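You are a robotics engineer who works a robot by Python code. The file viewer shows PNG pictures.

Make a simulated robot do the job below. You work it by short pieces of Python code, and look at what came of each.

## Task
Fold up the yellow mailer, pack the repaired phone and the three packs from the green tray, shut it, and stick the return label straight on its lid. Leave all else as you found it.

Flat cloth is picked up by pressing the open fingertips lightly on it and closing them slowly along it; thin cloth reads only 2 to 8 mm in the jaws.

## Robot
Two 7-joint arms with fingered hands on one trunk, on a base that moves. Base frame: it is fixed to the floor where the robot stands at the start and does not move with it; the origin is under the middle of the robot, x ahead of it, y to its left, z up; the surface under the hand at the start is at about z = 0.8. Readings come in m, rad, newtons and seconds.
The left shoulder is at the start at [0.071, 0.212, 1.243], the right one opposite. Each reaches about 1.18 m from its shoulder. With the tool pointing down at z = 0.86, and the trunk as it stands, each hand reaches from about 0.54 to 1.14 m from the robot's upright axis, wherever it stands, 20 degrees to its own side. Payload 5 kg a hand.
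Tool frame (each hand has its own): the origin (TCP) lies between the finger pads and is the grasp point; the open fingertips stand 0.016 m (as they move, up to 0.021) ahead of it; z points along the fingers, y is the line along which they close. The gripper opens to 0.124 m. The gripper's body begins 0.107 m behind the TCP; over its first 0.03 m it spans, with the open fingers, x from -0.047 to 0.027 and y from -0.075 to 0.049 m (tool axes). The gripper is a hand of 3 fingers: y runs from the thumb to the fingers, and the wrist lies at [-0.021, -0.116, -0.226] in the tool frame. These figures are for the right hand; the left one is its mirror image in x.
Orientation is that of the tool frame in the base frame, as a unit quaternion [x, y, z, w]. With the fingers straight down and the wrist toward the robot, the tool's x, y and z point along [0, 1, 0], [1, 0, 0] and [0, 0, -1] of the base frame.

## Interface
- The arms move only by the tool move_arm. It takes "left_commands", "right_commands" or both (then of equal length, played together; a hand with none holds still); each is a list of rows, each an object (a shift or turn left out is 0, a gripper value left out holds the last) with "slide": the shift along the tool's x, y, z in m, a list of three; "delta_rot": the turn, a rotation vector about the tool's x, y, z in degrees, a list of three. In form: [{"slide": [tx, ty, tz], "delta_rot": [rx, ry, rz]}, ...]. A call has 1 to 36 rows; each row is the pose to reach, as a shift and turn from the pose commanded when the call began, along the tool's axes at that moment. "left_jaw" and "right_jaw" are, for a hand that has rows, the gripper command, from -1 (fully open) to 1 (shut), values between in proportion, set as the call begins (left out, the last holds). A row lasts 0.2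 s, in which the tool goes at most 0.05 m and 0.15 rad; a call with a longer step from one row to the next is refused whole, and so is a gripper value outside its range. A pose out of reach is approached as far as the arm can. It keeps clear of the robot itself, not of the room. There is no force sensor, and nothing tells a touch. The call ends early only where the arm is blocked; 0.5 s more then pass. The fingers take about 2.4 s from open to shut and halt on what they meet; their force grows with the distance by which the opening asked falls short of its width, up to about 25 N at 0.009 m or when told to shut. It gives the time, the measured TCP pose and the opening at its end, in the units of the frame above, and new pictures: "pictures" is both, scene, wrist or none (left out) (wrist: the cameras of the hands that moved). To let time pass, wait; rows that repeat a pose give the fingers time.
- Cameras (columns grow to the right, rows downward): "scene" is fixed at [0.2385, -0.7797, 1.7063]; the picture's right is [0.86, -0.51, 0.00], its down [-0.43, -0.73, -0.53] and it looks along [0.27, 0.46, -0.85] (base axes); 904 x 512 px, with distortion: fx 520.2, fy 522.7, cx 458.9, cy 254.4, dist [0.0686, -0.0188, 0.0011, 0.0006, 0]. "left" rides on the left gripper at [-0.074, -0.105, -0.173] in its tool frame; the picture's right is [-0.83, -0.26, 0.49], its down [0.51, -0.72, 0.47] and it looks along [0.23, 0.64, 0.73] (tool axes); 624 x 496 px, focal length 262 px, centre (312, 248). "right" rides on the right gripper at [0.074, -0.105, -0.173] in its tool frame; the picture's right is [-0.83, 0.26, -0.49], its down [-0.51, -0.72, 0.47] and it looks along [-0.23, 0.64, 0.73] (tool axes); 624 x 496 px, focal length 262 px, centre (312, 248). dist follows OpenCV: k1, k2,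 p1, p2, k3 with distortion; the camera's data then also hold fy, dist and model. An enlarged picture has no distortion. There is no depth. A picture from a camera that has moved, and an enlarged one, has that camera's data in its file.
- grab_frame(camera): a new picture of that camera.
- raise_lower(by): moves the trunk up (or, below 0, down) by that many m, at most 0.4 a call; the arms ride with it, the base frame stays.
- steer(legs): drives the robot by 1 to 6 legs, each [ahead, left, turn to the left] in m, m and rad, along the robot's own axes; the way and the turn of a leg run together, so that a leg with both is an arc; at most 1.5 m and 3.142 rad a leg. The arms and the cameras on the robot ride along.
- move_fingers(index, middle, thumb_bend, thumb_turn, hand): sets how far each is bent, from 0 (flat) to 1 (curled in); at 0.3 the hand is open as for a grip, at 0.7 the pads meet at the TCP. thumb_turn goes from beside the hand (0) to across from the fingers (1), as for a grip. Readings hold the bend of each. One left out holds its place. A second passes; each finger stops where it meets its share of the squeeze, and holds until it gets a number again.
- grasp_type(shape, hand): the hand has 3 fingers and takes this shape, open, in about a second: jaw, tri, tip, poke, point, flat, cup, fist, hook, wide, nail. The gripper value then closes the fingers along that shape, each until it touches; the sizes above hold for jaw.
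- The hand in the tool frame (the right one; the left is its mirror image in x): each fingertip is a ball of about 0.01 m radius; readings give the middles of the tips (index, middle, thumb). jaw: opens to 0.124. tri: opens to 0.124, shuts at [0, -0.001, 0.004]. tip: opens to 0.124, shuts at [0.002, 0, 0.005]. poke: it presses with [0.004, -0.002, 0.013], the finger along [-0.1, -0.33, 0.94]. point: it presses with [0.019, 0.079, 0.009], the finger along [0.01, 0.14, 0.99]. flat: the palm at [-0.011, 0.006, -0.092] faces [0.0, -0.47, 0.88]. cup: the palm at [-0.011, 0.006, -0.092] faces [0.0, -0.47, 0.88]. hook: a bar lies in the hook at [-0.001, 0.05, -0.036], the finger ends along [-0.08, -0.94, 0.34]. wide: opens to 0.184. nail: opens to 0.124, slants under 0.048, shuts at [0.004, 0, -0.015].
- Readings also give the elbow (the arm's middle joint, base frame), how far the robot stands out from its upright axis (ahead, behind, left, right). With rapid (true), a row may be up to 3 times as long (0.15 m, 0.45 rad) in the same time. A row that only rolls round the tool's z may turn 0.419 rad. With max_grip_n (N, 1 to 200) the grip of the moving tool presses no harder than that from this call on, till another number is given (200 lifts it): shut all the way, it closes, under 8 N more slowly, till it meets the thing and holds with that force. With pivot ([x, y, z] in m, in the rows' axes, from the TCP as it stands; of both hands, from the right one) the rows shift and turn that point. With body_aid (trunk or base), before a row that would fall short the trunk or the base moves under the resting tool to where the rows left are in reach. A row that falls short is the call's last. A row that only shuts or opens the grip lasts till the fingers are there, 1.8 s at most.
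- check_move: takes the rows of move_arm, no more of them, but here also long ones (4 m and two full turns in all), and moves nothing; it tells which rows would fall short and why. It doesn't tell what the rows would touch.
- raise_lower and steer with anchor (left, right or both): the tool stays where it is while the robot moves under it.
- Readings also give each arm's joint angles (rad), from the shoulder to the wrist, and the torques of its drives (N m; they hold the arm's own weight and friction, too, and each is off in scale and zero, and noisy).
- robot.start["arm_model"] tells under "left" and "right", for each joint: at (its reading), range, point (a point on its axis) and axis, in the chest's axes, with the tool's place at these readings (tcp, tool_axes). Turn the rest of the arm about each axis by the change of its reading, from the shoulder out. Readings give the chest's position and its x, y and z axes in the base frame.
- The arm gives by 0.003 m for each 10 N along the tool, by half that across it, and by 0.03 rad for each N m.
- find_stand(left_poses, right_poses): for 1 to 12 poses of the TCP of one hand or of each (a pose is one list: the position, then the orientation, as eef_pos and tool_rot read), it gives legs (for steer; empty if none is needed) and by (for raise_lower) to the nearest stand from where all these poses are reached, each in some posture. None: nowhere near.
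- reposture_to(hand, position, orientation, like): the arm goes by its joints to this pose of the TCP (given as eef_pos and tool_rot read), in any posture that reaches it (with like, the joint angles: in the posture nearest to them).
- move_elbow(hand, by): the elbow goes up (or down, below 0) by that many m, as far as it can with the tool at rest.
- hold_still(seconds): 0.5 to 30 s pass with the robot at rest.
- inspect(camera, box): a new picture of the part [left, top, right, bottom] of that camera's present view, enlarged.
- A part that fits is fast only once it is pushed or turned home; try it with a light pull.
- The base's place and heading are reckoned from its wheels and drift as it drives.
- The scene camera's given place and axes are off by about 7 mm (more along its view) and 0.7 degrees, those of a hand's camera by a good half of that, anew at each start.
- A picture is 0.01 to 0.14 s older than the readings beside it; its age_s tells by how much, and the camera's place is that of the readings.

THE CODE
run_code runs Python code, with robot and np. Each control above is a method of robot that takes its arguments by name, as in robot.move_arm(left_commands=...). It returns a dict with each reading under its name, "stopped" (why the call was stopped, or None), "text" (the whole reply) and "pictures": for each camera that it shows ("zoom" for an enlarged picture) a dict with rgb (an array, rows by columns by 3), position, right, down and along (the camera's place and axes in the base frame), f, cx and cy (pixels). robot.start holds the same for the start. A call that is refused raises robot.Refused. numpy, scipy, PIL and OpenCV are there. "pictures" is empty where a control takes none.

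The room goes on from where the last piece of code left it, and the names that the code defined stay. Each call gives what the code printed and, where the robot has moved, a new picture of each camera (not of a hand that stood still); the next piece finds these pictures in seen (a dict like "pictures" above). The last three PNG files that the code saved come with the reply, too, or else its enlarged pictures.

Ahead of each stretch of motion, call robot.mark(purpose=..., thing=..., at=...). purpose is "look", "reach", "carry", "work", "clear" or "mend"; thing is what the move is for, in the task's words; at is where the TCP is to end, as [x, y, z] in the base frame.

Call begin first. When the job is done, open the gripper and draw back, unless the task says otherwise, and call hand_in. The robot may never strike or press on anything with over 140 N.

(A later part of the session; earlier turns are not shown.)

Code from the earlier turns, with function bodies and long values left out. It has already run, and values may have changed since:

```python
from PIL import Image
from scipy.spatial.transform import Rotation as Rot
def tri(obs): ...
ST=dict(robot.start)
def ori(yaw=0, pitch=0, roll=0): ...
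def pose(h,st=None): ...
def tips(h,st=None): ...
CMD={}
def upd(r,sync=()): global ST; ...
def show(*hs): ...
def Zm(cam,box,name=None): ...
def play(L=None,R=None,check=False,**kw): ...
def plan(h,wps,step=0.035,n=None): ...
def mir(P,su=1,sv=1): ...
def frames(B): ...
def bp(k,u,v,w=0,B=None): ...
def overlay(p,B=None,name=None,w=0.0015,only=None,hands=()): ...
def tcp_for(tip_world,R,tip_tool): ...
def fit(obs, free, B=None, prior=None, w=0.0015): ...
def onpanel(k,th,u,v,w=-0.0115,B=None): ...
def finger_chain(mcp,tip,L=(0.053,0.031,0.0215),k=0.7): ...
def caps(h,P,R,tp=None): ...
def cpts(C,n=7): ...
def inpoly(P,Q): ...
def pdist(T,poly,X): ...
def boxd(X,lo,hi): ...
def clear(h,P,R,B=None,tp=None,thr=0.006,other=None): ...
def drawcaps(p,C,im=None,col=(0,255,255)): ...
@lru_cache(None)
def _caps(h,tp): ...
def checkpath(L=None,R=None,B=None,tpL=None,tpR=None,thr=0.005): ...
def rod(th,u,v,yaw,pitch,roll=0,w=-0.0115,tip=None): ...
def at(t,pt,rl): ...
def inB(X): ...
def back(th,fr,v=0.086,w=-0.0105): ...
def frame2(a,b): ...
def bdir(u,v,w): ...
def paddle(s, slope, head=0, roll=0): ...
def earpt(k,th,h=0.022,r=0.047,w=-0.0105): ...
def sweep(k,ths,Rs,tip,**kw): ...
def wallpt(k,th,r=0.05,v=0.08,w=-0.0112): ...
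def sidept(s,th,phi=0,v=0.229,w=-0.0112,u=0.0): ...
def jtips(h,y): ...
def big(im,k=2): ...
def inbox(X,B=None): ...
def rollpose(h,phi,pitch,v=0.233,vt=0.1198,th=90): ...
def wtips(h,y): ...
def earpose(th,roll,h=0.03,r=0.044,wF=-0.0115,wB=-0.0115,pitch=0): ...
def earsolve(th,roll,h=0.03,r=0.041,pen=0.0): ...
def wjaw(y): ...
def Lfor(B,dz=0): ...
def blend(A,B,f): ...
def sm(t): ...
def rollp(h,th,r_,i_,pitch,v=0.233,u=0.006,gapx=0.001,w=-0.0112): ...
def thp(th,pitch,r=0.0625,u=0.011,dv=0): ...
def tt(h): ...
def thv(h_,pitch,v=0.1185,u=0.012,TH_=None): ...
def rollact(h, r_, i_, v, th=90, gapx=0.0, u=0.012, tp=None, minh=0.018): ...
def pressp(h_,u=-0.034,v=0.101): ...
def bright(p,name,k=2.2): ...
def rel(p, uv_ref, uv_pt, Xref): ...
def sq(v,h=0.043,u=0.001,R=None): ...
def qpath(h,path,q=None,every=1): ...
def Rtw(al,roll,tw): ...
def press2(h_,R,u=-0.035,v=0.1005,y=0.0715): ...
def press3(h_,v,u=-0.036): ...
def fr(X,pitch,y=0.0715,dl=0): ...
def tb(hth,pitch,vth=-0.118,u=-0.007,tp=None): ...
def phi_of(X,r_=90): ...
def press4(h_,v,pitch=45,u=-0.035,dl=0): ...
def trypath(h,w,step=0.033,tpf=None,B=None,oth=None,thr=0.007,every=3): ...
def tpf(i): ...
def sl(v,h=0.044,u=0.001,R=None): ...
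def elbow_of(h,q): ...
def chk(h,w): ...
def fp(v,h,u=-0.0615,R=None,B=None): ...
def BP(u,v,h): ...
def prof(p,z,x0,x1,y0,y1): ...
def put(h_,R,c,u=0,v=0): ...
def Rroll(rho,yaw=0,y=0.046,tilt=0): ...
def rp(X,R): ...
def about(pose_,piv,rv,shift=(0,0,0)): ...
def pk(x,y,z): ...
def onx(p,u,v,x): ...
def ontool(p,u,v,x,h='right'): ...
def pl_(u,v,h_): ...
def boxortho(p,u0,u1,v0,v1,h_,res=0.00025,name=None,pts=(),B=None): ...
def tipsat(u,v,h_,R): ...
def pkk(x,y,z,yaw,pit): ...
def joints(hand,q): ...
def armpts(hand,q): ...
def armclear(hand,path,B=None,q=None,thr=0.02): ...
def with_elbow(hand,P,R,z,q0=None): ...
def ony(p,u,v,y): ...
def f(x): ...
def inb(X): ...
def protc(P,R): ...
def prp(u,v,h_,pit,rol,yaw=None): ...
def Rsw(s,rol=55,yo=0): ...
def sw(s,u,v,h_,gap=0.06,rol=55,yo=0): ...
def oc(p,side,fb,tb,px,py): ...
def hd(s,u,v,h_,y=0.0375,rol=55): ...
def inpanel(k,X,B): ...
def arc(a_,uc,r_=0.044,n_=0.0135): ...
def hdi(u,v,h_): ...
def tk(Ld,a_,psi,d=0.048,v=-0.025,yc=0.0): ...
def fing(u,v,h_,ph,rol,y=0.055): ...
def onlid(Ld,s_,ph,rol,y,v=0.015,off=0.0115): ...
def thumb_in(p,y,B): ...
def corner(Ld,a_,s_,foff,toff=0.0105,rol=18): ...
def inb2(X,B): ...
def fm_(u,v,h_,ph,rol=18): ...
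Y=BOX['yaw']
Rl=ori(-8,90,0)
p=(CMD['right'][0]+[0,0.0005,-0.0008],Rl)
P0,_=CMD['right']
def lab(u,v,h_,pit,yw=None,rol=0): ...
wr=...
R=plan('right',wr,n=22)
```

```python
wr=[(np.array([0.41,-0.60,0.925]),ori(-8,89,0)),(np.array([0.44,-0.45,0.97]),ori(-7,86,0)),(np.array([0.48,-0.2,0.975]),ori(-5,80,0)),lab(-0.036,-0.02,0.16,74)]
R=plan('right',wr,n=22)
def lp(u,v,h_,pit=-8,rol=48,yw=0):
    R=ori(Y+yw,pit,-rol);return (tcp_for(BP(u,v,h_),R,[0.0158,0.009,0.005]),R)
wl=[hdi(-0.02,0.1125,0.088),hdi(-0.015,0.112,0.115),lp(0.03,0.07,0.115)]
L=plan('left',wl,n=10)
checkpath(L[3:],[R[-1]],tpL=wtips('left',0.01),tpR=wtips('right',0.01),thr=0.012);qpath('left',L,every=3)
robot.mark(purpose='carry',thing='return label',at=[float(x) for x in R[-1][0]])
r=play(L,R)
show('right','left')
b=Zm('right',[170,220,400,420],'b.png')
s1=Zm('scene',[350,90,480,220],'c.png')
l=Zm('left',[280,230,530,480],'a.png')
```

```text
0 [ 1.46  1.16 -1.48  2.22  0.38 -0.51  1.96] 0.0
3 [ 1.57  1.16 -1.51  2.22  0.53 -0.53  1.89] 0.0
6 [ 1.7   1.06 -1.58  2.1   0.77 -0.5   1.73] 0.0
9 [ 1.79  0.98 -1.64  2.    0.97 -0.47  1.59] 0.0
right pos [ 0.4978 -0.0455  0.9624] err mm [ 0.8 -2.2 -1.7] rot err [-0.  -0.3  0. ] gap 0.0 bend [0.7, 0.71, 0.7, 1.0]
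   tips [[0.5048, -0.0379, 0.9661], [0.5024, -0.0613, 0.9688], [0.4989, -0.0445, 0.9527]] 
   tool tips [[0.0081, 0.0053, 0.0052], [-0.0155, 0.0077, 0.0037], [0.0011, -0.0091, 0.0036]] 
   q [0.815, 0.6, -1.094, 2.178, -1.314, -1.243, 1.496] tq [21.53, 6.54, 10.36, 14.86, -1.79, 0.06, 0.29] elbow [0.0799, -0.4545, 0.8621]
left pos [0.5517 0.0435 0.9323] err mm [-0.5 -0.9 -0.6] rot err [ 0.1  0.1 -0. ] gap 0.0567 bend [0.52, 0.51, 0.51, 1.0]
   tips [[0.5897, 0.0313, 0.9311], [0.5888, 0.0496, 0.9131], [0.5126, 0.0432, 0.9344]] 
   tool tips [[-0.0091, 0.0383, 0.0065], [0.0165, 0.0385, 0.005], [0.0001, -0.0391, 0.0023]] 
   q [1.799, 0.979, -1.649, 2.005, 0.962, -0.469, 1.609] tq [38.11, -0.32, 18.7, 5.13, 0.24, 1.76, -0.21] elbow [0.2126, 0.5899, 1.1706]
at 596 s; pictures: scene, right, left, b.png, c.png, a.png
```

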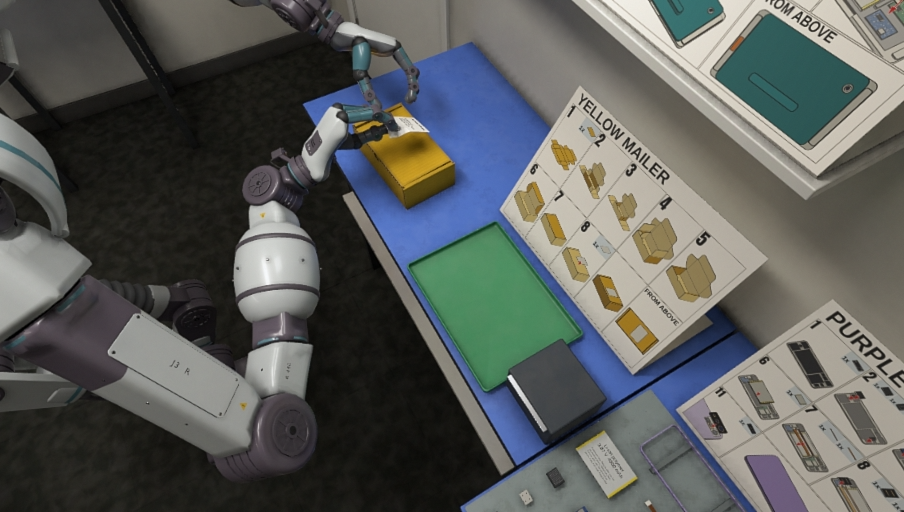

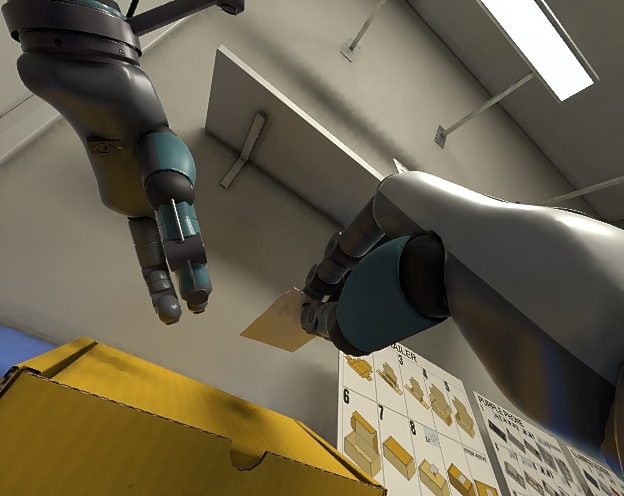

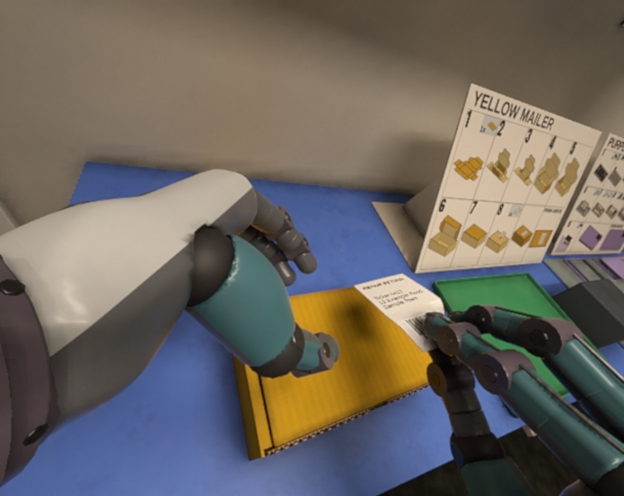

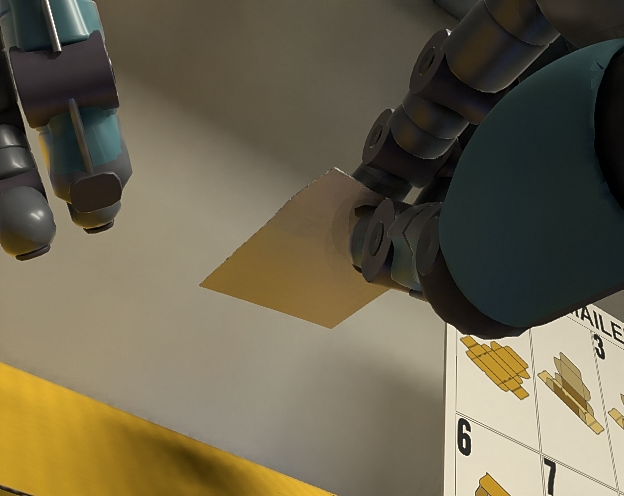

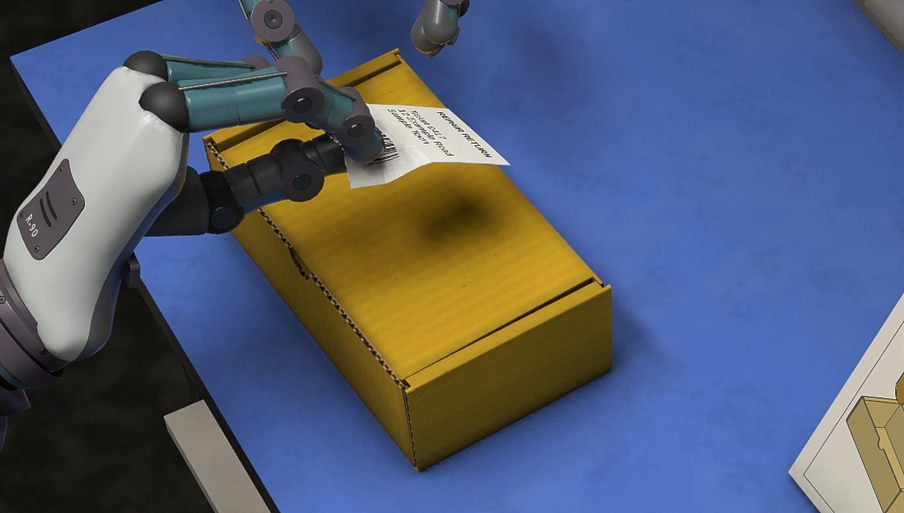

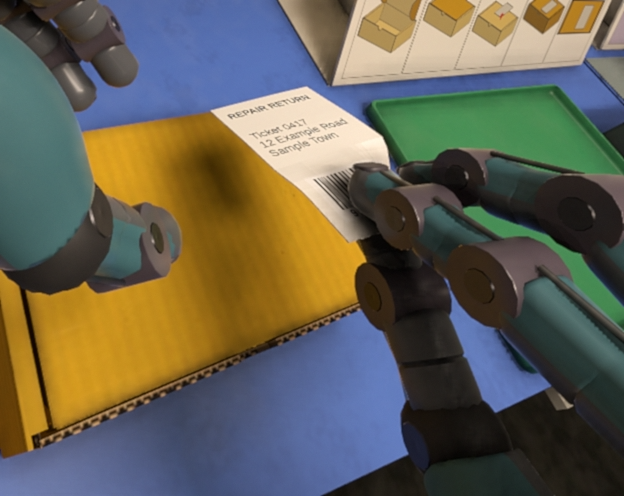

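```python
obs=[oc(s1,'L','f','t',204,137),oc(s1,'L','b','t',396,49),oc(s1,'R','f','t',409,392),oc(s1,'R','f','b',419,471),oc(s1,'R','b','b',611,372),oc(s1,'R','b','t',612,288),oc(l,'L','f','t',3,458)]
Bn=fit(obs,['x','y','yaw'])
FL,e1=tri([(s1,447,108),(l,211,110),(b,199,286)]);FR,e2=tri([(s1,510,165),(l,307,87),(b,331,329)]);NL,e3=tri([(l,350,241),(b,335,167)])
print(e1,e2,e3)
BOX=Bn;Y=BOX['yaw']
for X in(FL,FR,NL): print(inb(X).round(4))
print(np.linalg.norm(FL-FR),np.linalg.norm(FL-NL))
d=inb(FL)-inb(FR);print('far edge yaw',np.degrees(np.arctan2(-d[0],d[1])),'roll',np.degrees(np.arctan2(d[2],d[1])))
d=inb(FL)-inb(NL);print('side yaw',np.degrees(np.arctan2(d[1],d[0])),'slope',np.degrees(np.arctan2(d[2],d[0])))
Pm,Rm=pose('right');print(inb(Pm).round(4))
for pr in([(s1,447,108),(l,211,110)],[(s1,447,108),(b,199,286)],[(l,211,110),(b,199,286)],[(s1,510,165),(l,307,87)],[(s1,510,165),(b,331,329)],[(l,307,87),(b,331,329)]): print(inb(tri(pr)[0]).round(4))
```

```text
{'x': 0.5333, 'y': -0.0223, 'yaw': 4.1669} res mm [ 1.4  1.3  1.6  2.   0.8  1.9 13. ]
[0.0006, 0.0011, 0.0009] [0.0006, 0.0008, 0.0008] [0.0011, 0.0011]
[0.0373 0.0054 0.1188]
[ 0.0385 -0.0541  0.1261]
[-0.0417  0.0091  0.1617]
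0.05993844780772282 0.08993720057795798
far edge yaw 1.1749141133618728 roll -6.98328394221724
side yaw -2.6784804489288345 slope -28.494810249614407
[-0.0371 -0.0206  0.1604]
[0.0376 0.006  0.1182]
[0.0364 0.0048 0.1193]
[0.0379 0.0052 0.1189]
[ 0.0388 -0.0539  0.1253]
[ 0.038  -0.0545  0.1265]
[ 0.0386 -0.0538  0.1265]
at 596 s; pictures: none, as the robot has not moved
```

```python
def lframe(FL,FR,NL):
    ey=(FL-FR)/np.linalg.norm(FL-FR);ex=FL-NL;ex=ex-ey*(ex@ey);ex/=np.linalg.norm(ex)
    return (FL+FR)/2,np.stack([ex,ey,np.cross(ex,ey)],1)
c0,Lf=lframe(FL,FR,NL);cL=Rm.T@(c0-Pm);RL=Rm.T@Lf
def labpose(u,v,h_,slope,dyaw=0,drol=0):
    Rd=Rot.from_euler('z',Y+dyaw,degrees=True).as_matrix()@Rot.from_euler('x',drol,degrees=True).as_matrix()@Rot.from_euler('y',slope,degrees=True).as_matrix()
    R=Rd@RL.T;return (BP(u,v,h_)-R@cL,R)
for sl_ in(26,28,30,32,35):
    p=labpose(0.0455,-0.0195,0.0712,sl_);z=p[1][:,2]
    print(sl_,inb(p[0]).round(4),'pitch',round(np.degrees(np.arccos(-z[2])),1),{k:v for k,v in clear('right',*p,thr=0.012).items() if k.endswith(('F','lid','table'))},armclear('right',[p]))
```

```text
26 [-0.0311 -0.0188  0.1059] pitch 76.0 {} {}
28 [-0.0299 -0.0188  0.1085] pitch 74.0 {} {}
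30 [-0.0285 -0.0188  0.1112] pitch 72.0 {} {}
32 [-0.0271 -0.0188  0.1137] pitch 70.0 {} {}
35 [-0.0248 -0.0188  0.1175] pitch 67.1 {} {}
at 596 s; pictures: none, as the robot has not moved
```

```python
p=labpose(0.0455,-0.0195,0.078,24)
R=plan('right',[p],n=7);L=plan('left',[lp(0.034,0.05,0.104)],n=7)
checkpath(L,R,tpL=wtips('left',0.011),tpR=wtips('right',0.01),thr=0.01)
robot.mark(purpose='carry',thing='return label',at=[float(x) for x in R[-1][0]])
r=play(L,R,left_jaw=wjaw(0.0125))
show('right','left')
b=Zm('right',[170,220,400,420],'b.png')
s1=Zm('scene',[350,100,470,215],'c.png')
l=Zm('left',[290,230,500,440],'a.png')
```

```text
right pos [ 0.5025 -0.0437  0.9103] err mm [ 0.  -0.3 -1.7] rot err [ 0.2 -0.3  0.2] gap 0.0 bend [0.7, 0.71, 0.7, 1.0]
   tips [[0.5092, -0.0367, 0.9155], [0.5065, -0.0603, 0.9149], [0.5043, -0.0414, 0.9009]] 
   tool tips [[0.0081, 0.0053, 0.0052], [-0.0155, 0.0077, 0.0037], [0.0011, -0.0091, 0.0036]] 
   q [0.773, 0.555, -1.117, 2.021, -1.489, -1.3, 1.775] tq [22.51, 4.45, 11.04, 14.71, -1.71, -0.44, 0.34] elbow [0.0626, -0.4377, 0.8443]
left pos [0.5564 0.023  0.9195] err mm [ 0.5 -0.5 -2.4] rot err [ 0.1  0.1 -0.1] gap 0.0041 bend [0.68, 0.68, 0.68, 1.0]
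   tips [[0.5684, 0.0132, 0.922], [0.5673, 0.0297, 0.9031], [0.5432, 0.0205, 0.9185]] 
   tool tips [[-0.009, 0.012, 0.0046], [0.0161, 0.0122, 0.0049], [-0.0003, -0.013, 0.0037]] 
   q [1.761, 0.935, -1.625, 1.988, 0.904, -0.487, 1.651] tq [38.01, -0.81, 19.74, 5.1, 0.18, 1.65, -0.19] elbow [0.2279, 0.5765, 1.1552]
at 598 s; pictures: scene, right, left, b.png, c.png, a.png
```

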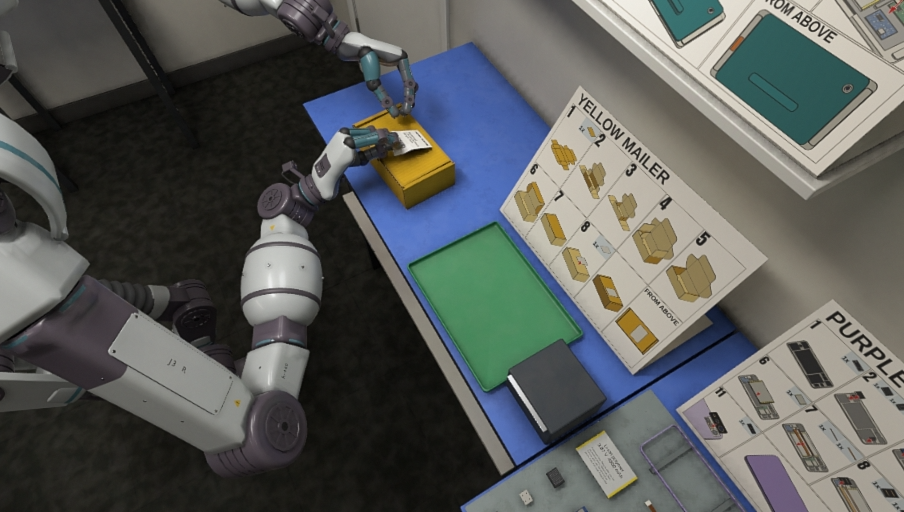

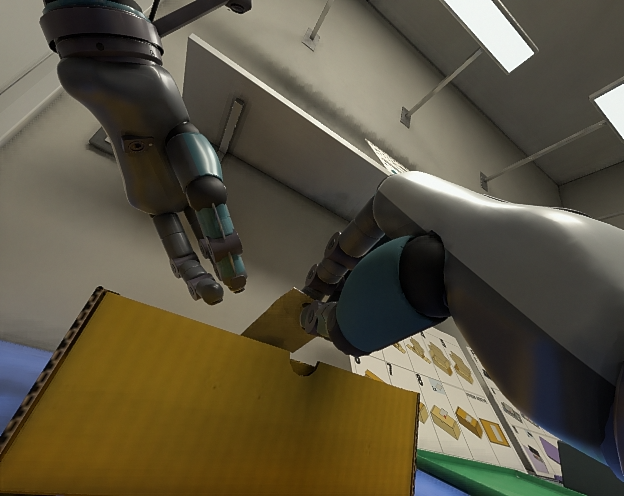

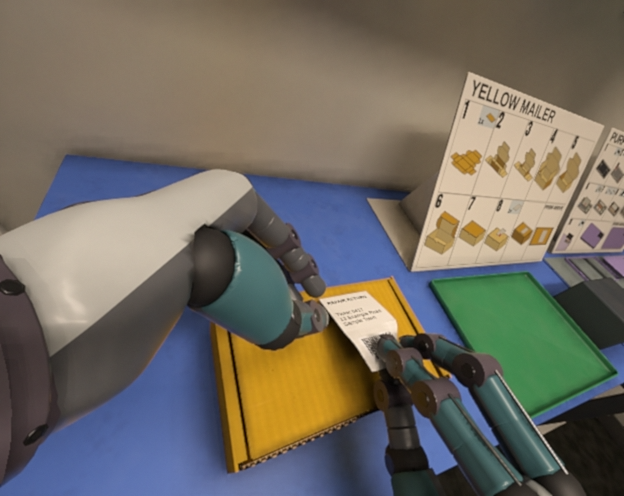

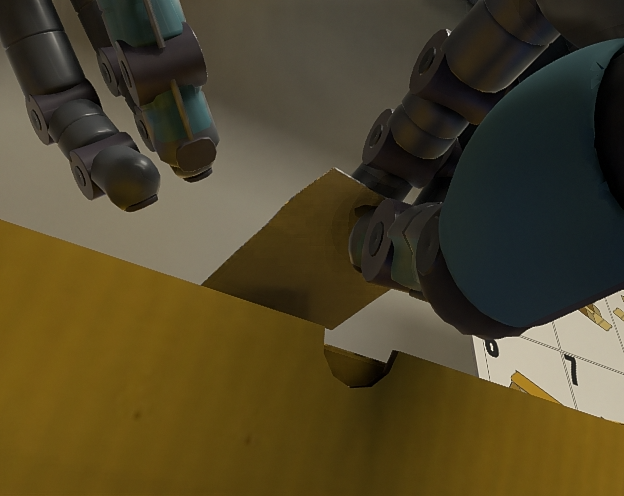

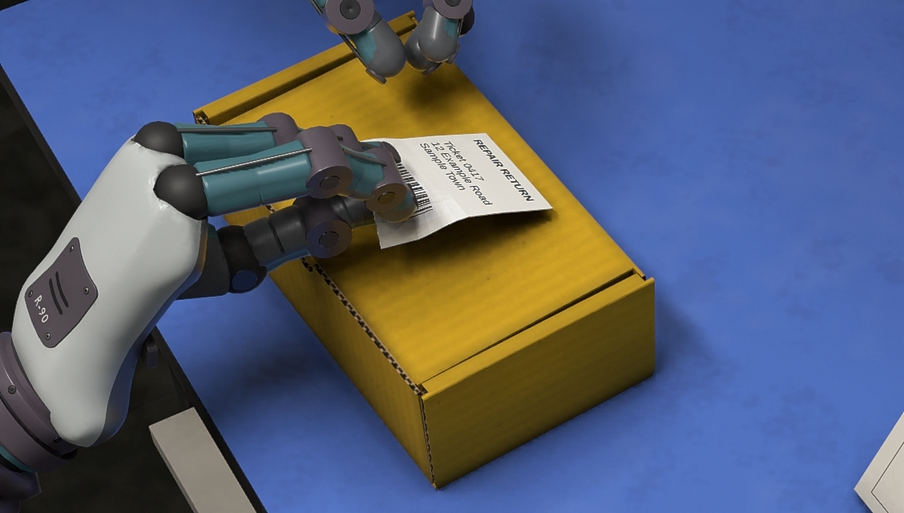

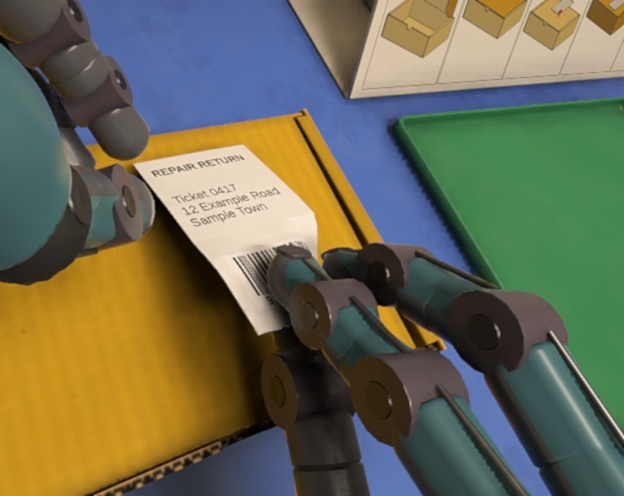

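```python
obs=[oc(s1,'L','f','t',193,110),oc(s1,'L','b','t',412,11),oc(s1,'R','f','t',425,397),oc(s1,'R','f','b',437,489),oc(s1,'R','b','b',654,375),oc(s1,'R','b','t',655,280),oc(l,'R','b','t',305,109),oc(l,'R','f','t',445,347)]
Bn=fit(obs,['x','y','yaw']);BOX=Bn;Y=BOX['yaw']
FL,e1=tri([(s1,486,133),(l,133,165)]);FR,e2=tri([(s1,553,209),(l,244,145),(b,331,329)]);NL,e3=tri([(l,258,335),(b,335,167)])
print(e1,e2,e3)
for X in(FL,FR,NL): print(inb(X).round(4))
d=inb(FL)-inb(FR);print(np.linalg.norm(d).round(4),'far edge yaw',np.degrees(np.arctan2(-d[0],d[1])),'roll',np.degrees(np.arctan2(d[2],d[1])))
d=inb(FL)-inb(NL);print('side yaw',np.degrees(np.arctan2(d[1],d[0])),'slope',np.degrees(np.arctan2(d[2],d[0])))
boxortho(s1,-0.07,0.07,-0.115,0.115,0.0735,res=0.00025,name='a.png');boxortho(l,-0.07,0.07,-0.115,0.115,0.0735,res=0.00025,name='b.png');
```

```text
{'x': 0.5338, 'y': -0.022, 'yaw': 4.1563} res mm [0.5 1.4 0.9 1.  0.8 1.6 1.3 2.1]
[0.0001, 0.0001] [0.0003, 0.0004, 0.0005] [0.0006, 0.0006]
[0.0447 0.009  0.0754]
[ 0.0445 -0.0513  0.0761]
[-0.0382  0.0089  0.1116]
0.0603 far edge yaw -0.22189604676304192 roll -0.7095328287114131
side yaw 0.11490427538593433 slope -23.622973917626098
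at 598 s; pictures: a.png, b.png
```

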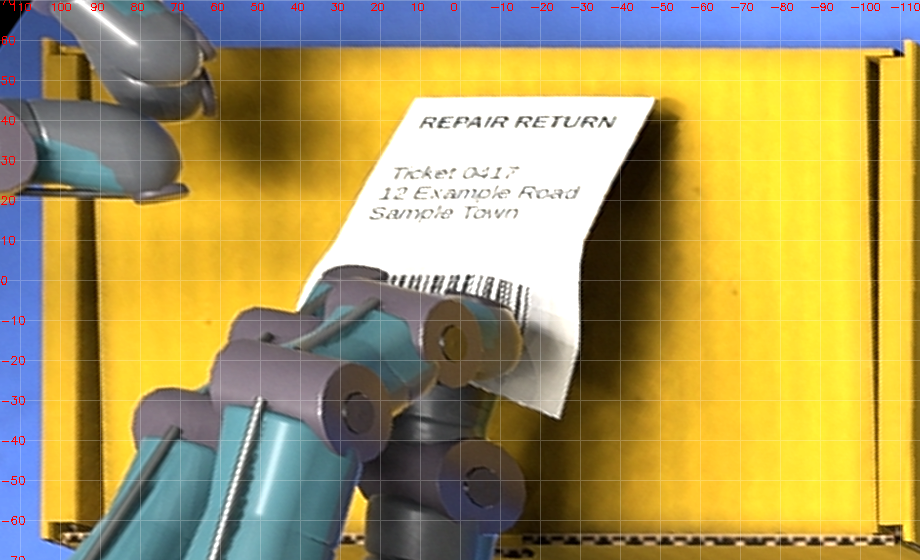

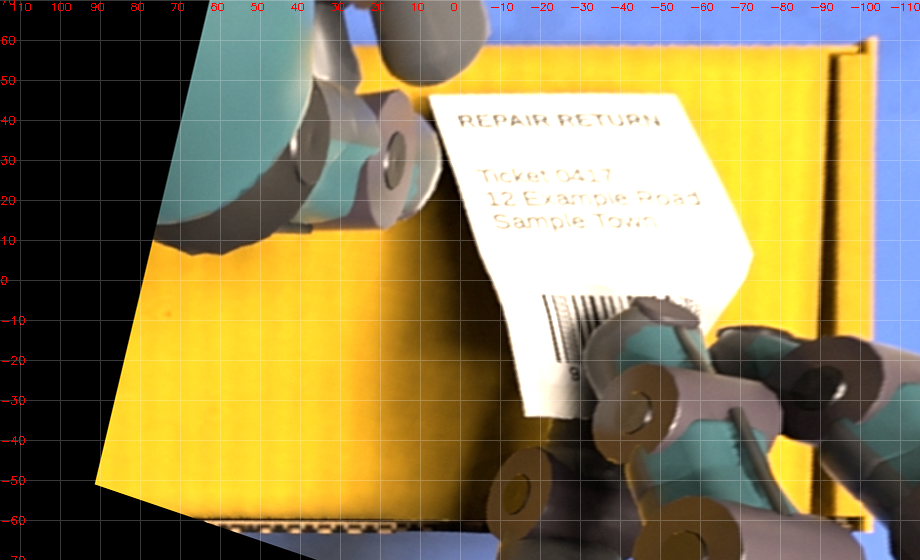

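```python
P0,R0_=CMD['right'];T=frames(BOX)['base'];eu,ev=T[:3,0],T[:3,1]
R=[(P0+eu*du+ev*dv+[0,0,dh],R0_) for du,dv,dh in[(0.0003,0.001,-0.003),(0.0005,0.0015,-0.006),(-0.0002,0.0015,-0.0085),(-0.0012,0.0015,-0.011),(-0.0016,0.0015,-0.012)]]
robot.mark(purpose='carry',thing='return label',at=[float(x) for x in R[-1][0]])
L=plan('left',[lp(0.035,0.0,0.098),lp(0.035,-0.0195,0.091)],n=5)
checkpath(L,R,tpL=wtips('left',0.012),tpR=wtips('right',0.01),thr=0.008)
r=play(L,R)
show('right','left');print([inb(t).round(4) for t in tips('left')])
b=Zm('right',[170,220,400,420],'b.png')
s1=Zm('scene',[350,100,470,215],'c.png')
boxortho(s1,-0.07,0.07,-0.115,0.115,0.0705,res=0.00025,name='a.png');
```

```text
2 {'R': {'th2~F': 7.0, 'th2~lid': 7.1, 'th2~tuck': 7.1}}
3 {'R': {'th2~F': 4.5, 'th3~F': 6.2, 'th2~lid': 4.7, 'th3~lid': 6.3, 'th2~tuck': 4.7, 'th3~tuck': 6.4}}
4 {'R': {'th2~F': 3.5, 'th3~F': 5.2, 'th2~lid': 3.8, 'th3~lid': 5.3, 'th2~tuck': 3.8, 'th3~tuck': 5.4}}
right pos [ 0.4995 -0.0419  0.8988] err mm [-1.3  0.1 -1.2] rot err [-0.  -0.4 -0.1] gap 0.0 bend [0.7, 0.71, 0.71, 1.0]
   tips [[0.5062, -0.0349, 0.904], [0.5034, -0.0585, 0.9035], [0.5014, -0.0397, 0.8894]] 
   tool tips [[0.0081, 0.0053, 0.0052], [-0.0155, 0.0077, 0.0037], [0.0011, -0.0091, 0.0036]] 
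   q [0.763, 0.55, -1.124, 1.998, -1.51, -1.306, 1.798] tq [19.88, 5.86, 10.05, 15.04, -1.76, -0.13, 0.26] elbow [0.0618, -0.4333, 0.844]
left pos [ 0.5619 -0.0464  0.907 ] err mm [-0.4 -0.9 -1.9] rot err [ 0.1  0.1 -0.1] gap 0.0042 bend [0.68, 0.68, 0.68, 1.0]
   tips [[0.5739, -0.0562, 0.9095], [0.5728, -0.0397, 0.8906], [0.5487, -0.0489, 0.906]] 
   tool tips [[-0.009, 0.012, 0.0046], [0.0161, 0.0122, 0.0049], [-0.0003, -0.013, 0.0037]] 
   q [1.705, 0.796, -1.583, 1.948, 0.763, -0.564, 1.78] tq [40.26, -0.21, 18.44, 5.0, -0.12, 1.95, -0.22] elbow [0.2656, 0.5302, 1.1238]
[array([ 0.0375, -0.037 ,  0.1075]), array([ 0.0377, -0.0204,  0.0886]), array([ 0.0129, -0.0279,  0.104 ])]
at 599 s; pictures: scene, right, left, b.png, c.png, a.png
```

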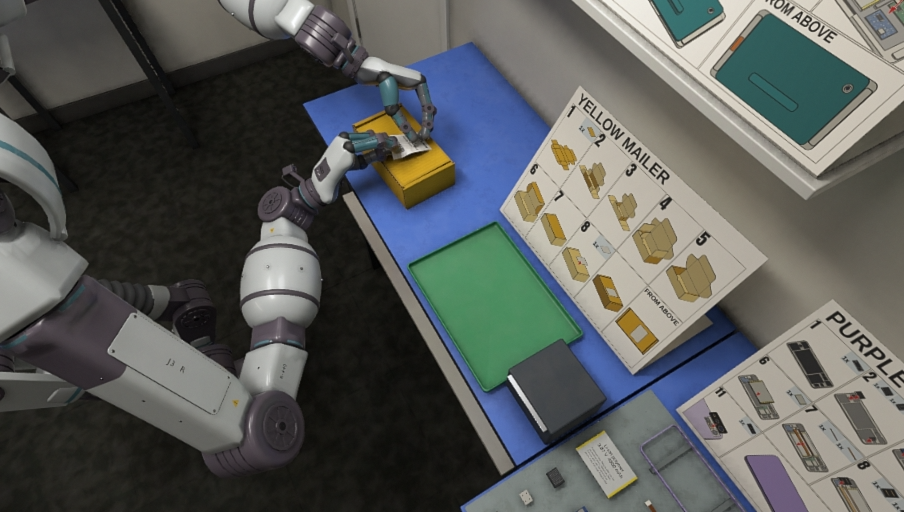

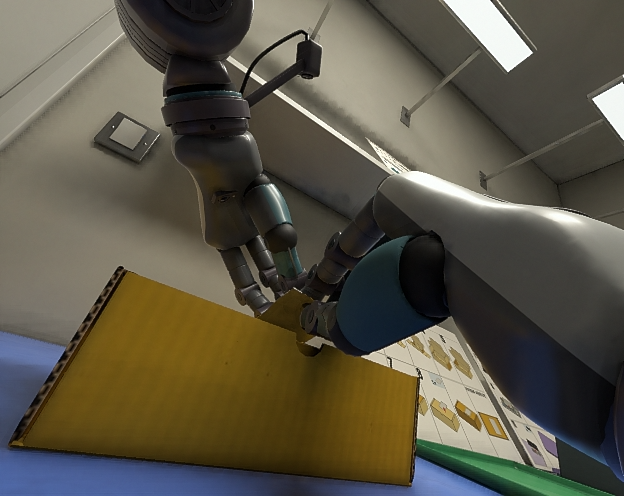

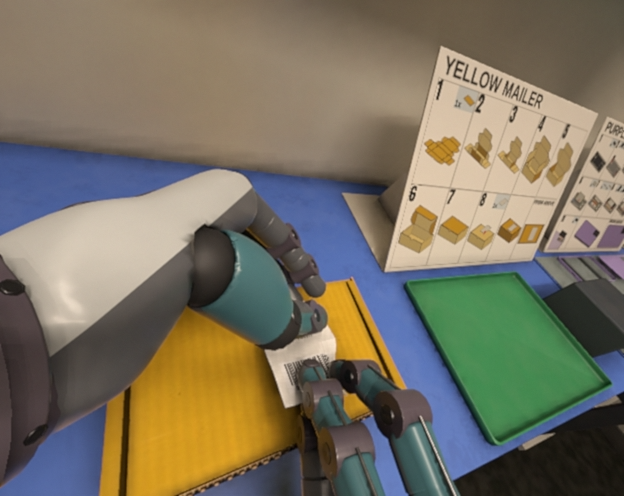

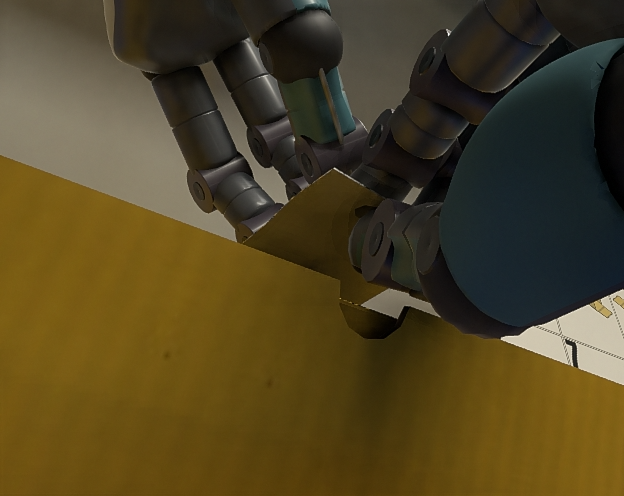

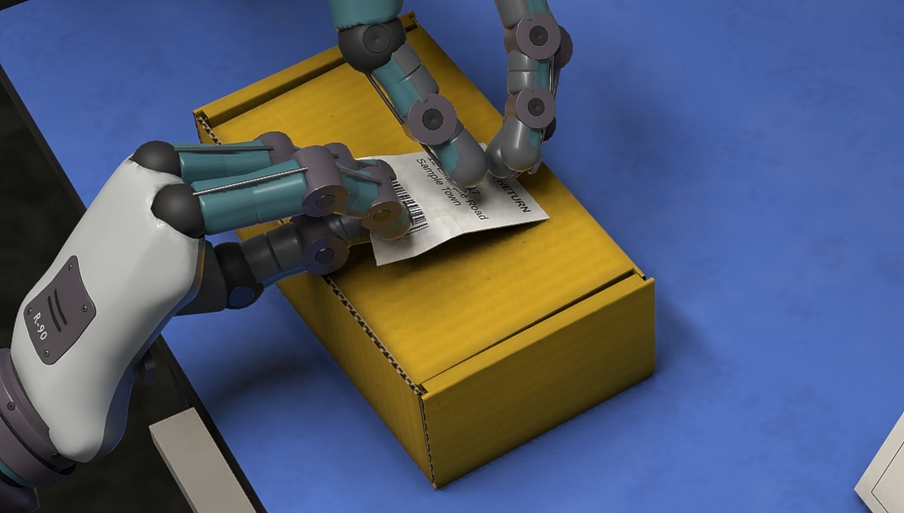

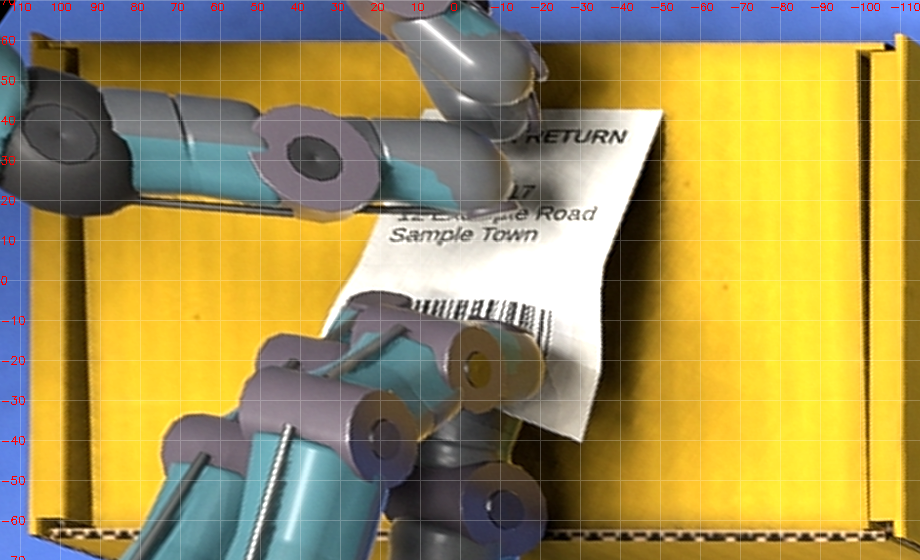

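```python
L=[lp(u,-0.0195,h_) for u,h_ in[(0.0325,0.087),(0.0315,0.083),(0.0315,0.0805),(0.0315,0.0795)]]
robot.mark(purpose='work',thing='return label',at=[float(x) for x in L[-1][0]])
r=play(L,None)
show('left');print([inb(t).round(4) for t in tips('left')])
s1=Zm('scene',[350,100,470,215],'c.png')
boxortho(s1,-0.07,0.07,-0.115,0.115,0.0705,res=0.00025,name='a.png');
```

```text
left pos [ 0.5593 -0.0467  0.8974] err mm [ 0.5 -1.   0. ] rot err [-0.   0.1 -0. ] gap 0.0042 bend [0.68, 0.7, 0.68, 1.0]
   tips [[0.5713, -0.0565, 0.8999], [0.5696, -0.0405, 0.8824], [0.5461, -0.0492, 0.8964]] 
   tool tips [[-0.009, 0.012, 0.0046], [0.0148, 0.0115, 0.0044], [-0.0003, -0.013, 0.0037]] 
   q [1.684, 0.796, -1.578, 1.944, 0.742, -0.559, 1.785] tq [39.35, -0.43, 17.02, 5.31, 0.11, 1.39, -0.31] elbow [0.2627, 0.5281, 1.1189]
[array([ 0.0349, -0.0371,  0.0979]), array([ 0.0344, -0.021 ,  0.0804]), array([ 0.0103, -0.028 ,  0.0944])]
at 601 s; pictures: scene, left, c.png, a.png
```

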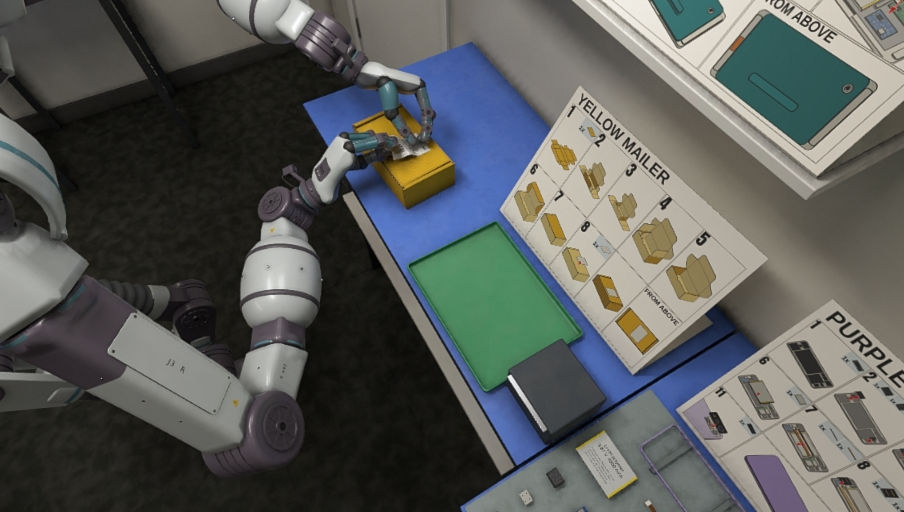

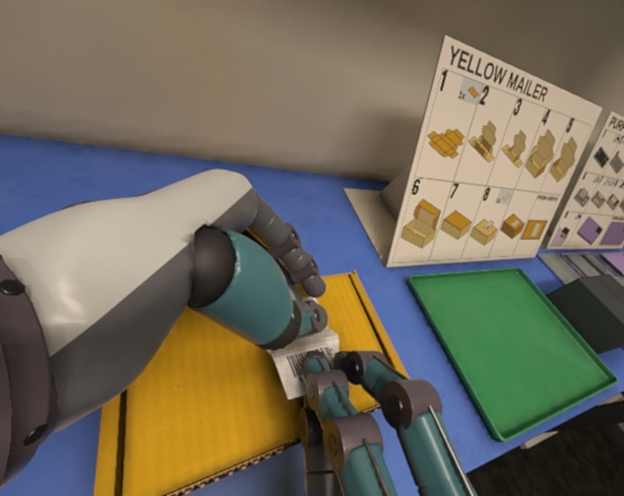

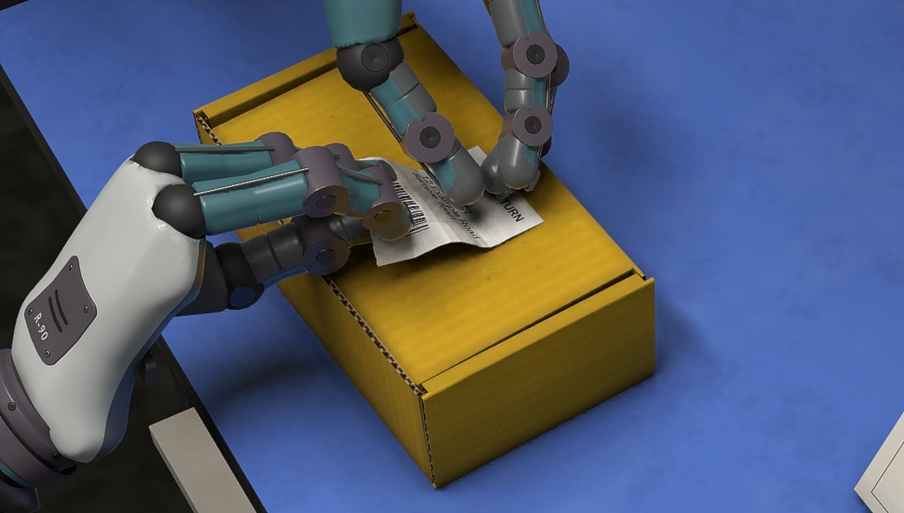

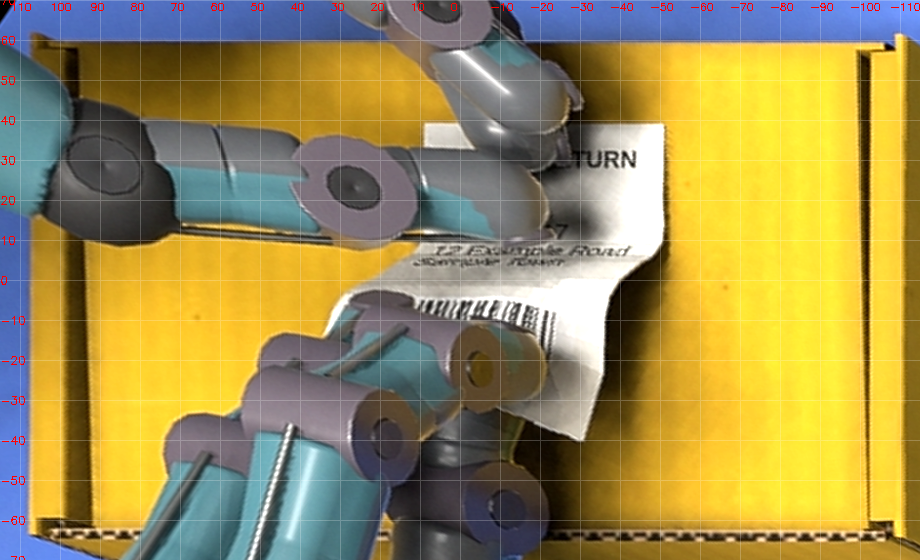

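```python
robot.mark(purpose='clear',thing='return label',at=[float(x) for x in CMD['right'][0]-eu*0.06+[0,0,0.004]])
r=upd(robot.move_fingers(index=0.62,middle=0.62,hand='right'))
show('right')
P0,R0_=CMD['right']
R=[(P0+eu*du+[0,0,dh],R0_) for du,dh in[(-0.005,0.0005),(-0.013,0.001),(-0.024,0.001),(-0.038,0.001),(-0.052,0.002),(-0.06,0.004)]]
r=play(None,R)
show('right')
b=Zm('right',[170,220,400,420],'b.png')
s1=Zm('scene',[350,100,470,215],'c.png')
boxortho(s1,-0.07,0.07,-0.115,0.115,0.0705,res=0.00025,name='a.png');
```

```text
right pos [ 0.4996 -0.0422  0.8987] err mm [-1.2 -0.2 -1.3] rot err [ 0.1 -0.3  0. ] gap 0.0146 bend [0.63, 0.64, 0.71, 1.0]
   tips [[0.5114, -0.0369, 0.9181], [0.5062, -0.0614, 0.915], [0.5004, -0.0395, 0.8881]] 
   tool tips [[0.0088, 0.0203, 0.0073], [-0.0163, 0.0199, 0.0041], [0.0013, -0.0105, 0.0028]] 
   q [0.763, 0.55, -1.124, 1.998, -1.51, -1.306, 1.798] tq [20.87, 4.63, 9.91, 15.46, -1.76, -0.33, 0.31] elbow [0.0618, -0.4333, 0.844]
right pos [ 0.441  -0.0471  0.9056] err mm [ 0.  -0.7  1.6] rot err [ 0.1 -0.2 -0. ] gap 0.0137 bend [0.63, 0.64, 0.72, 1.0]
   tips [[0.4526, -0.0419, 0.923], [0.4476, -0.0663, 0.9219], [0.4434, -0.0448, 0.8955]] 
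   tool tips [[0.0084, 0.0184, 0.0075], [-0.0163, 0.0199, 0.0041], [0.0011, -0.0097, 0.0043]] 
   q [0.688, 0.59, -1.154, 2.105, -1.569, -1.353, 1.754] tq [17.14, 5.77, 9.39, 15.49, -1.94, -0.25, 0.33] elbow [0.0285, -0.4519, 0.8415]
at 604 s; pictures: scene, right, b.png, c.png, a.png
```

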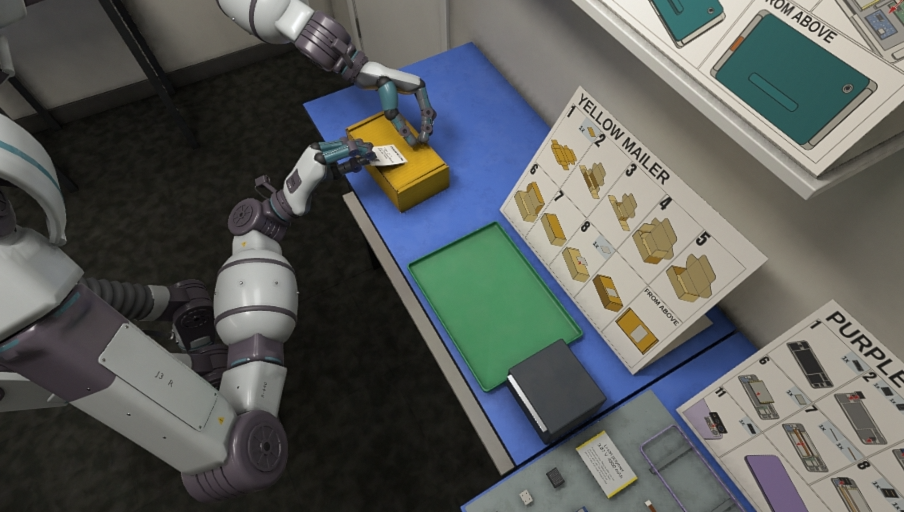

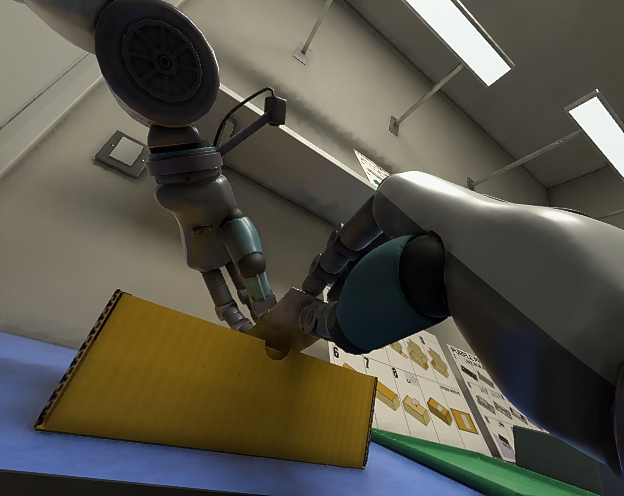

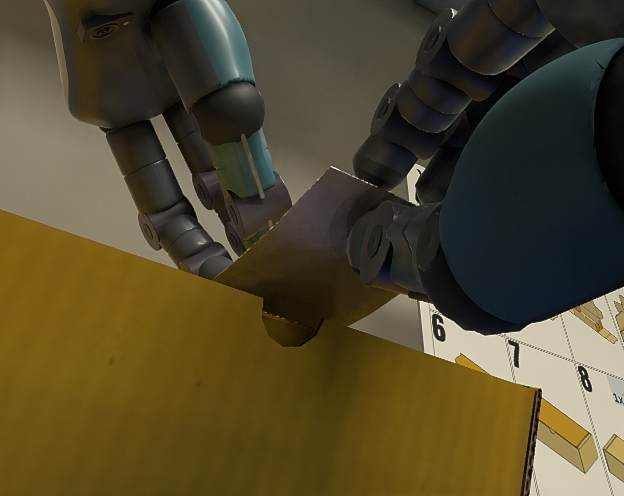

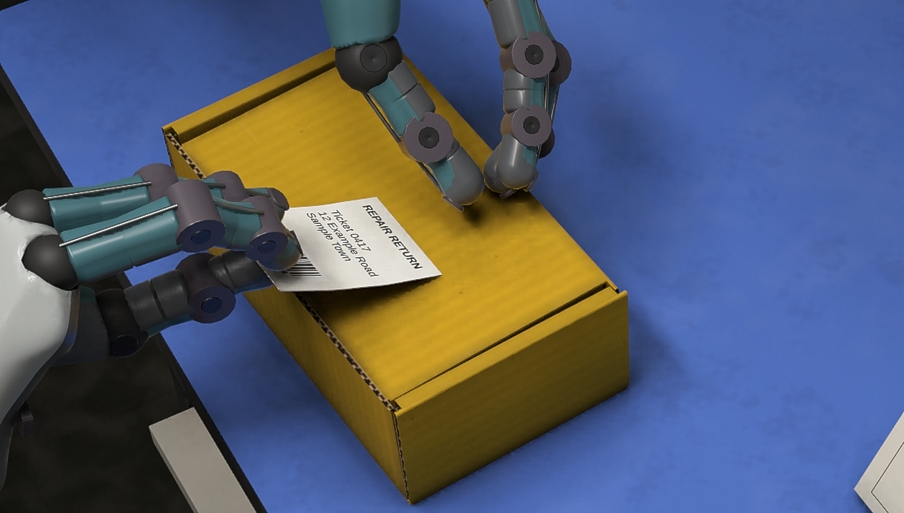

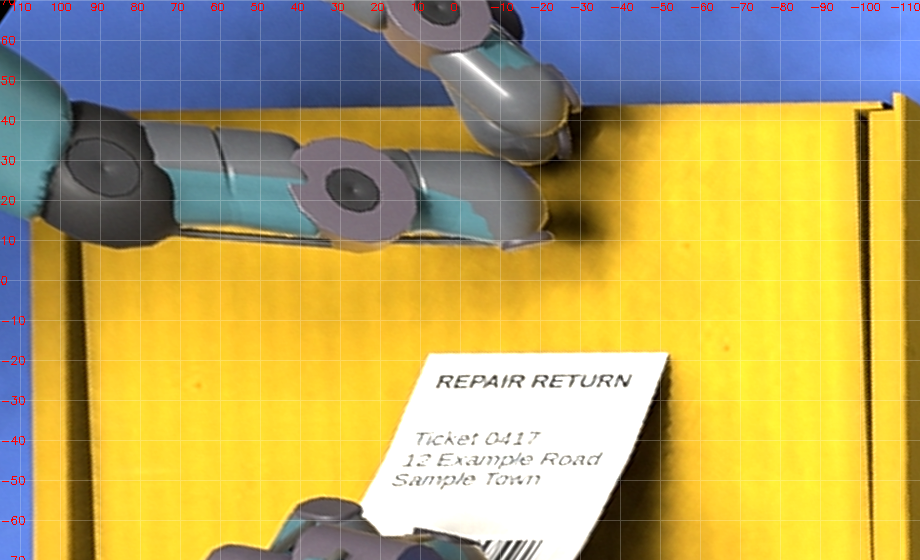

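```python
b=Zm('right',[265,262,370,362]);Image.fromarray(np.clip(b['rgb'].astype(float)*2.0,0,255).astype(np.uint8)).save('a.png')
s2=Zm('scene',[350,130,420,180],'b.png')
l=Zm('left',[200,300,450,496],'c.png')
print(ST['text'][:1500])
```

```text
clock: 603.8
left_eef_pos: [0.5589, -0.0462, 0.897]
left_tool_rot: [0.642, 0.648, -0.323, 0.252]
left_finger_gap: 0.0051
left_shape: wide
left_bend: [0.68, 0.68, 0.68, 1.0]
left_fingertips: [[-0.009, 0.012, 0.0046], [0.015, 0.0131, 0.0052], [-0.0003, -0.013, 0.0037]]
left_joint angles: [1.684, 0.796, -1.578, 1.946, 0.742, -0.56, 1.785]
left_joint torques: [38.51, -0.41, 19.39, 5.64, -0.36, 1.4, -0.47]
left_elbow: [0.2636, 0.527, 1.1169]
right_eef_pos: [0.441, -0.0471, 0.9056]
right_tool_rot: [0.598, 0.495, 0.465, 0.426]
right_finger_gap: 0.0137
right_shape: fingers
right_bend: [0.63, 0.64, 0.72, 1.0]
right_fingertips: [[0.0084, 0.0184, 0.0075], [-0.0163, 0.0199, 0.0041], [0.0011, -0.0097, 0.0043]]
right_joint angles: [0.688, 0.59, -1.154, 2.105, -1.569, -1.353, 1.754]
right_joint torques: [17.14, 5.77, 9.39, 15.49, -1.94, -0.25, 0.33]
right_elbow: [0.0285, -0.4519, 0.8415]
right joints allow a turn about the tool's z of: [2.793, -4.712]
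trunk travel left (down, up): [-0.438, 0.126]
robot x, y, heading: [-0.1482, -0.0016, -0.002]
stands out: [0.773, 0.26, 0.605, 0.538]
chest position: [-0.0925, 0.0004, 1.2528]
chest axes: [[0.8926, -0.0024, -0.4509], [0.0027, 1.0, 0.0001], [0.4509, -0.0013, 0.8926]]
at 604 s; pictures: a.png, b.png, c.png
```

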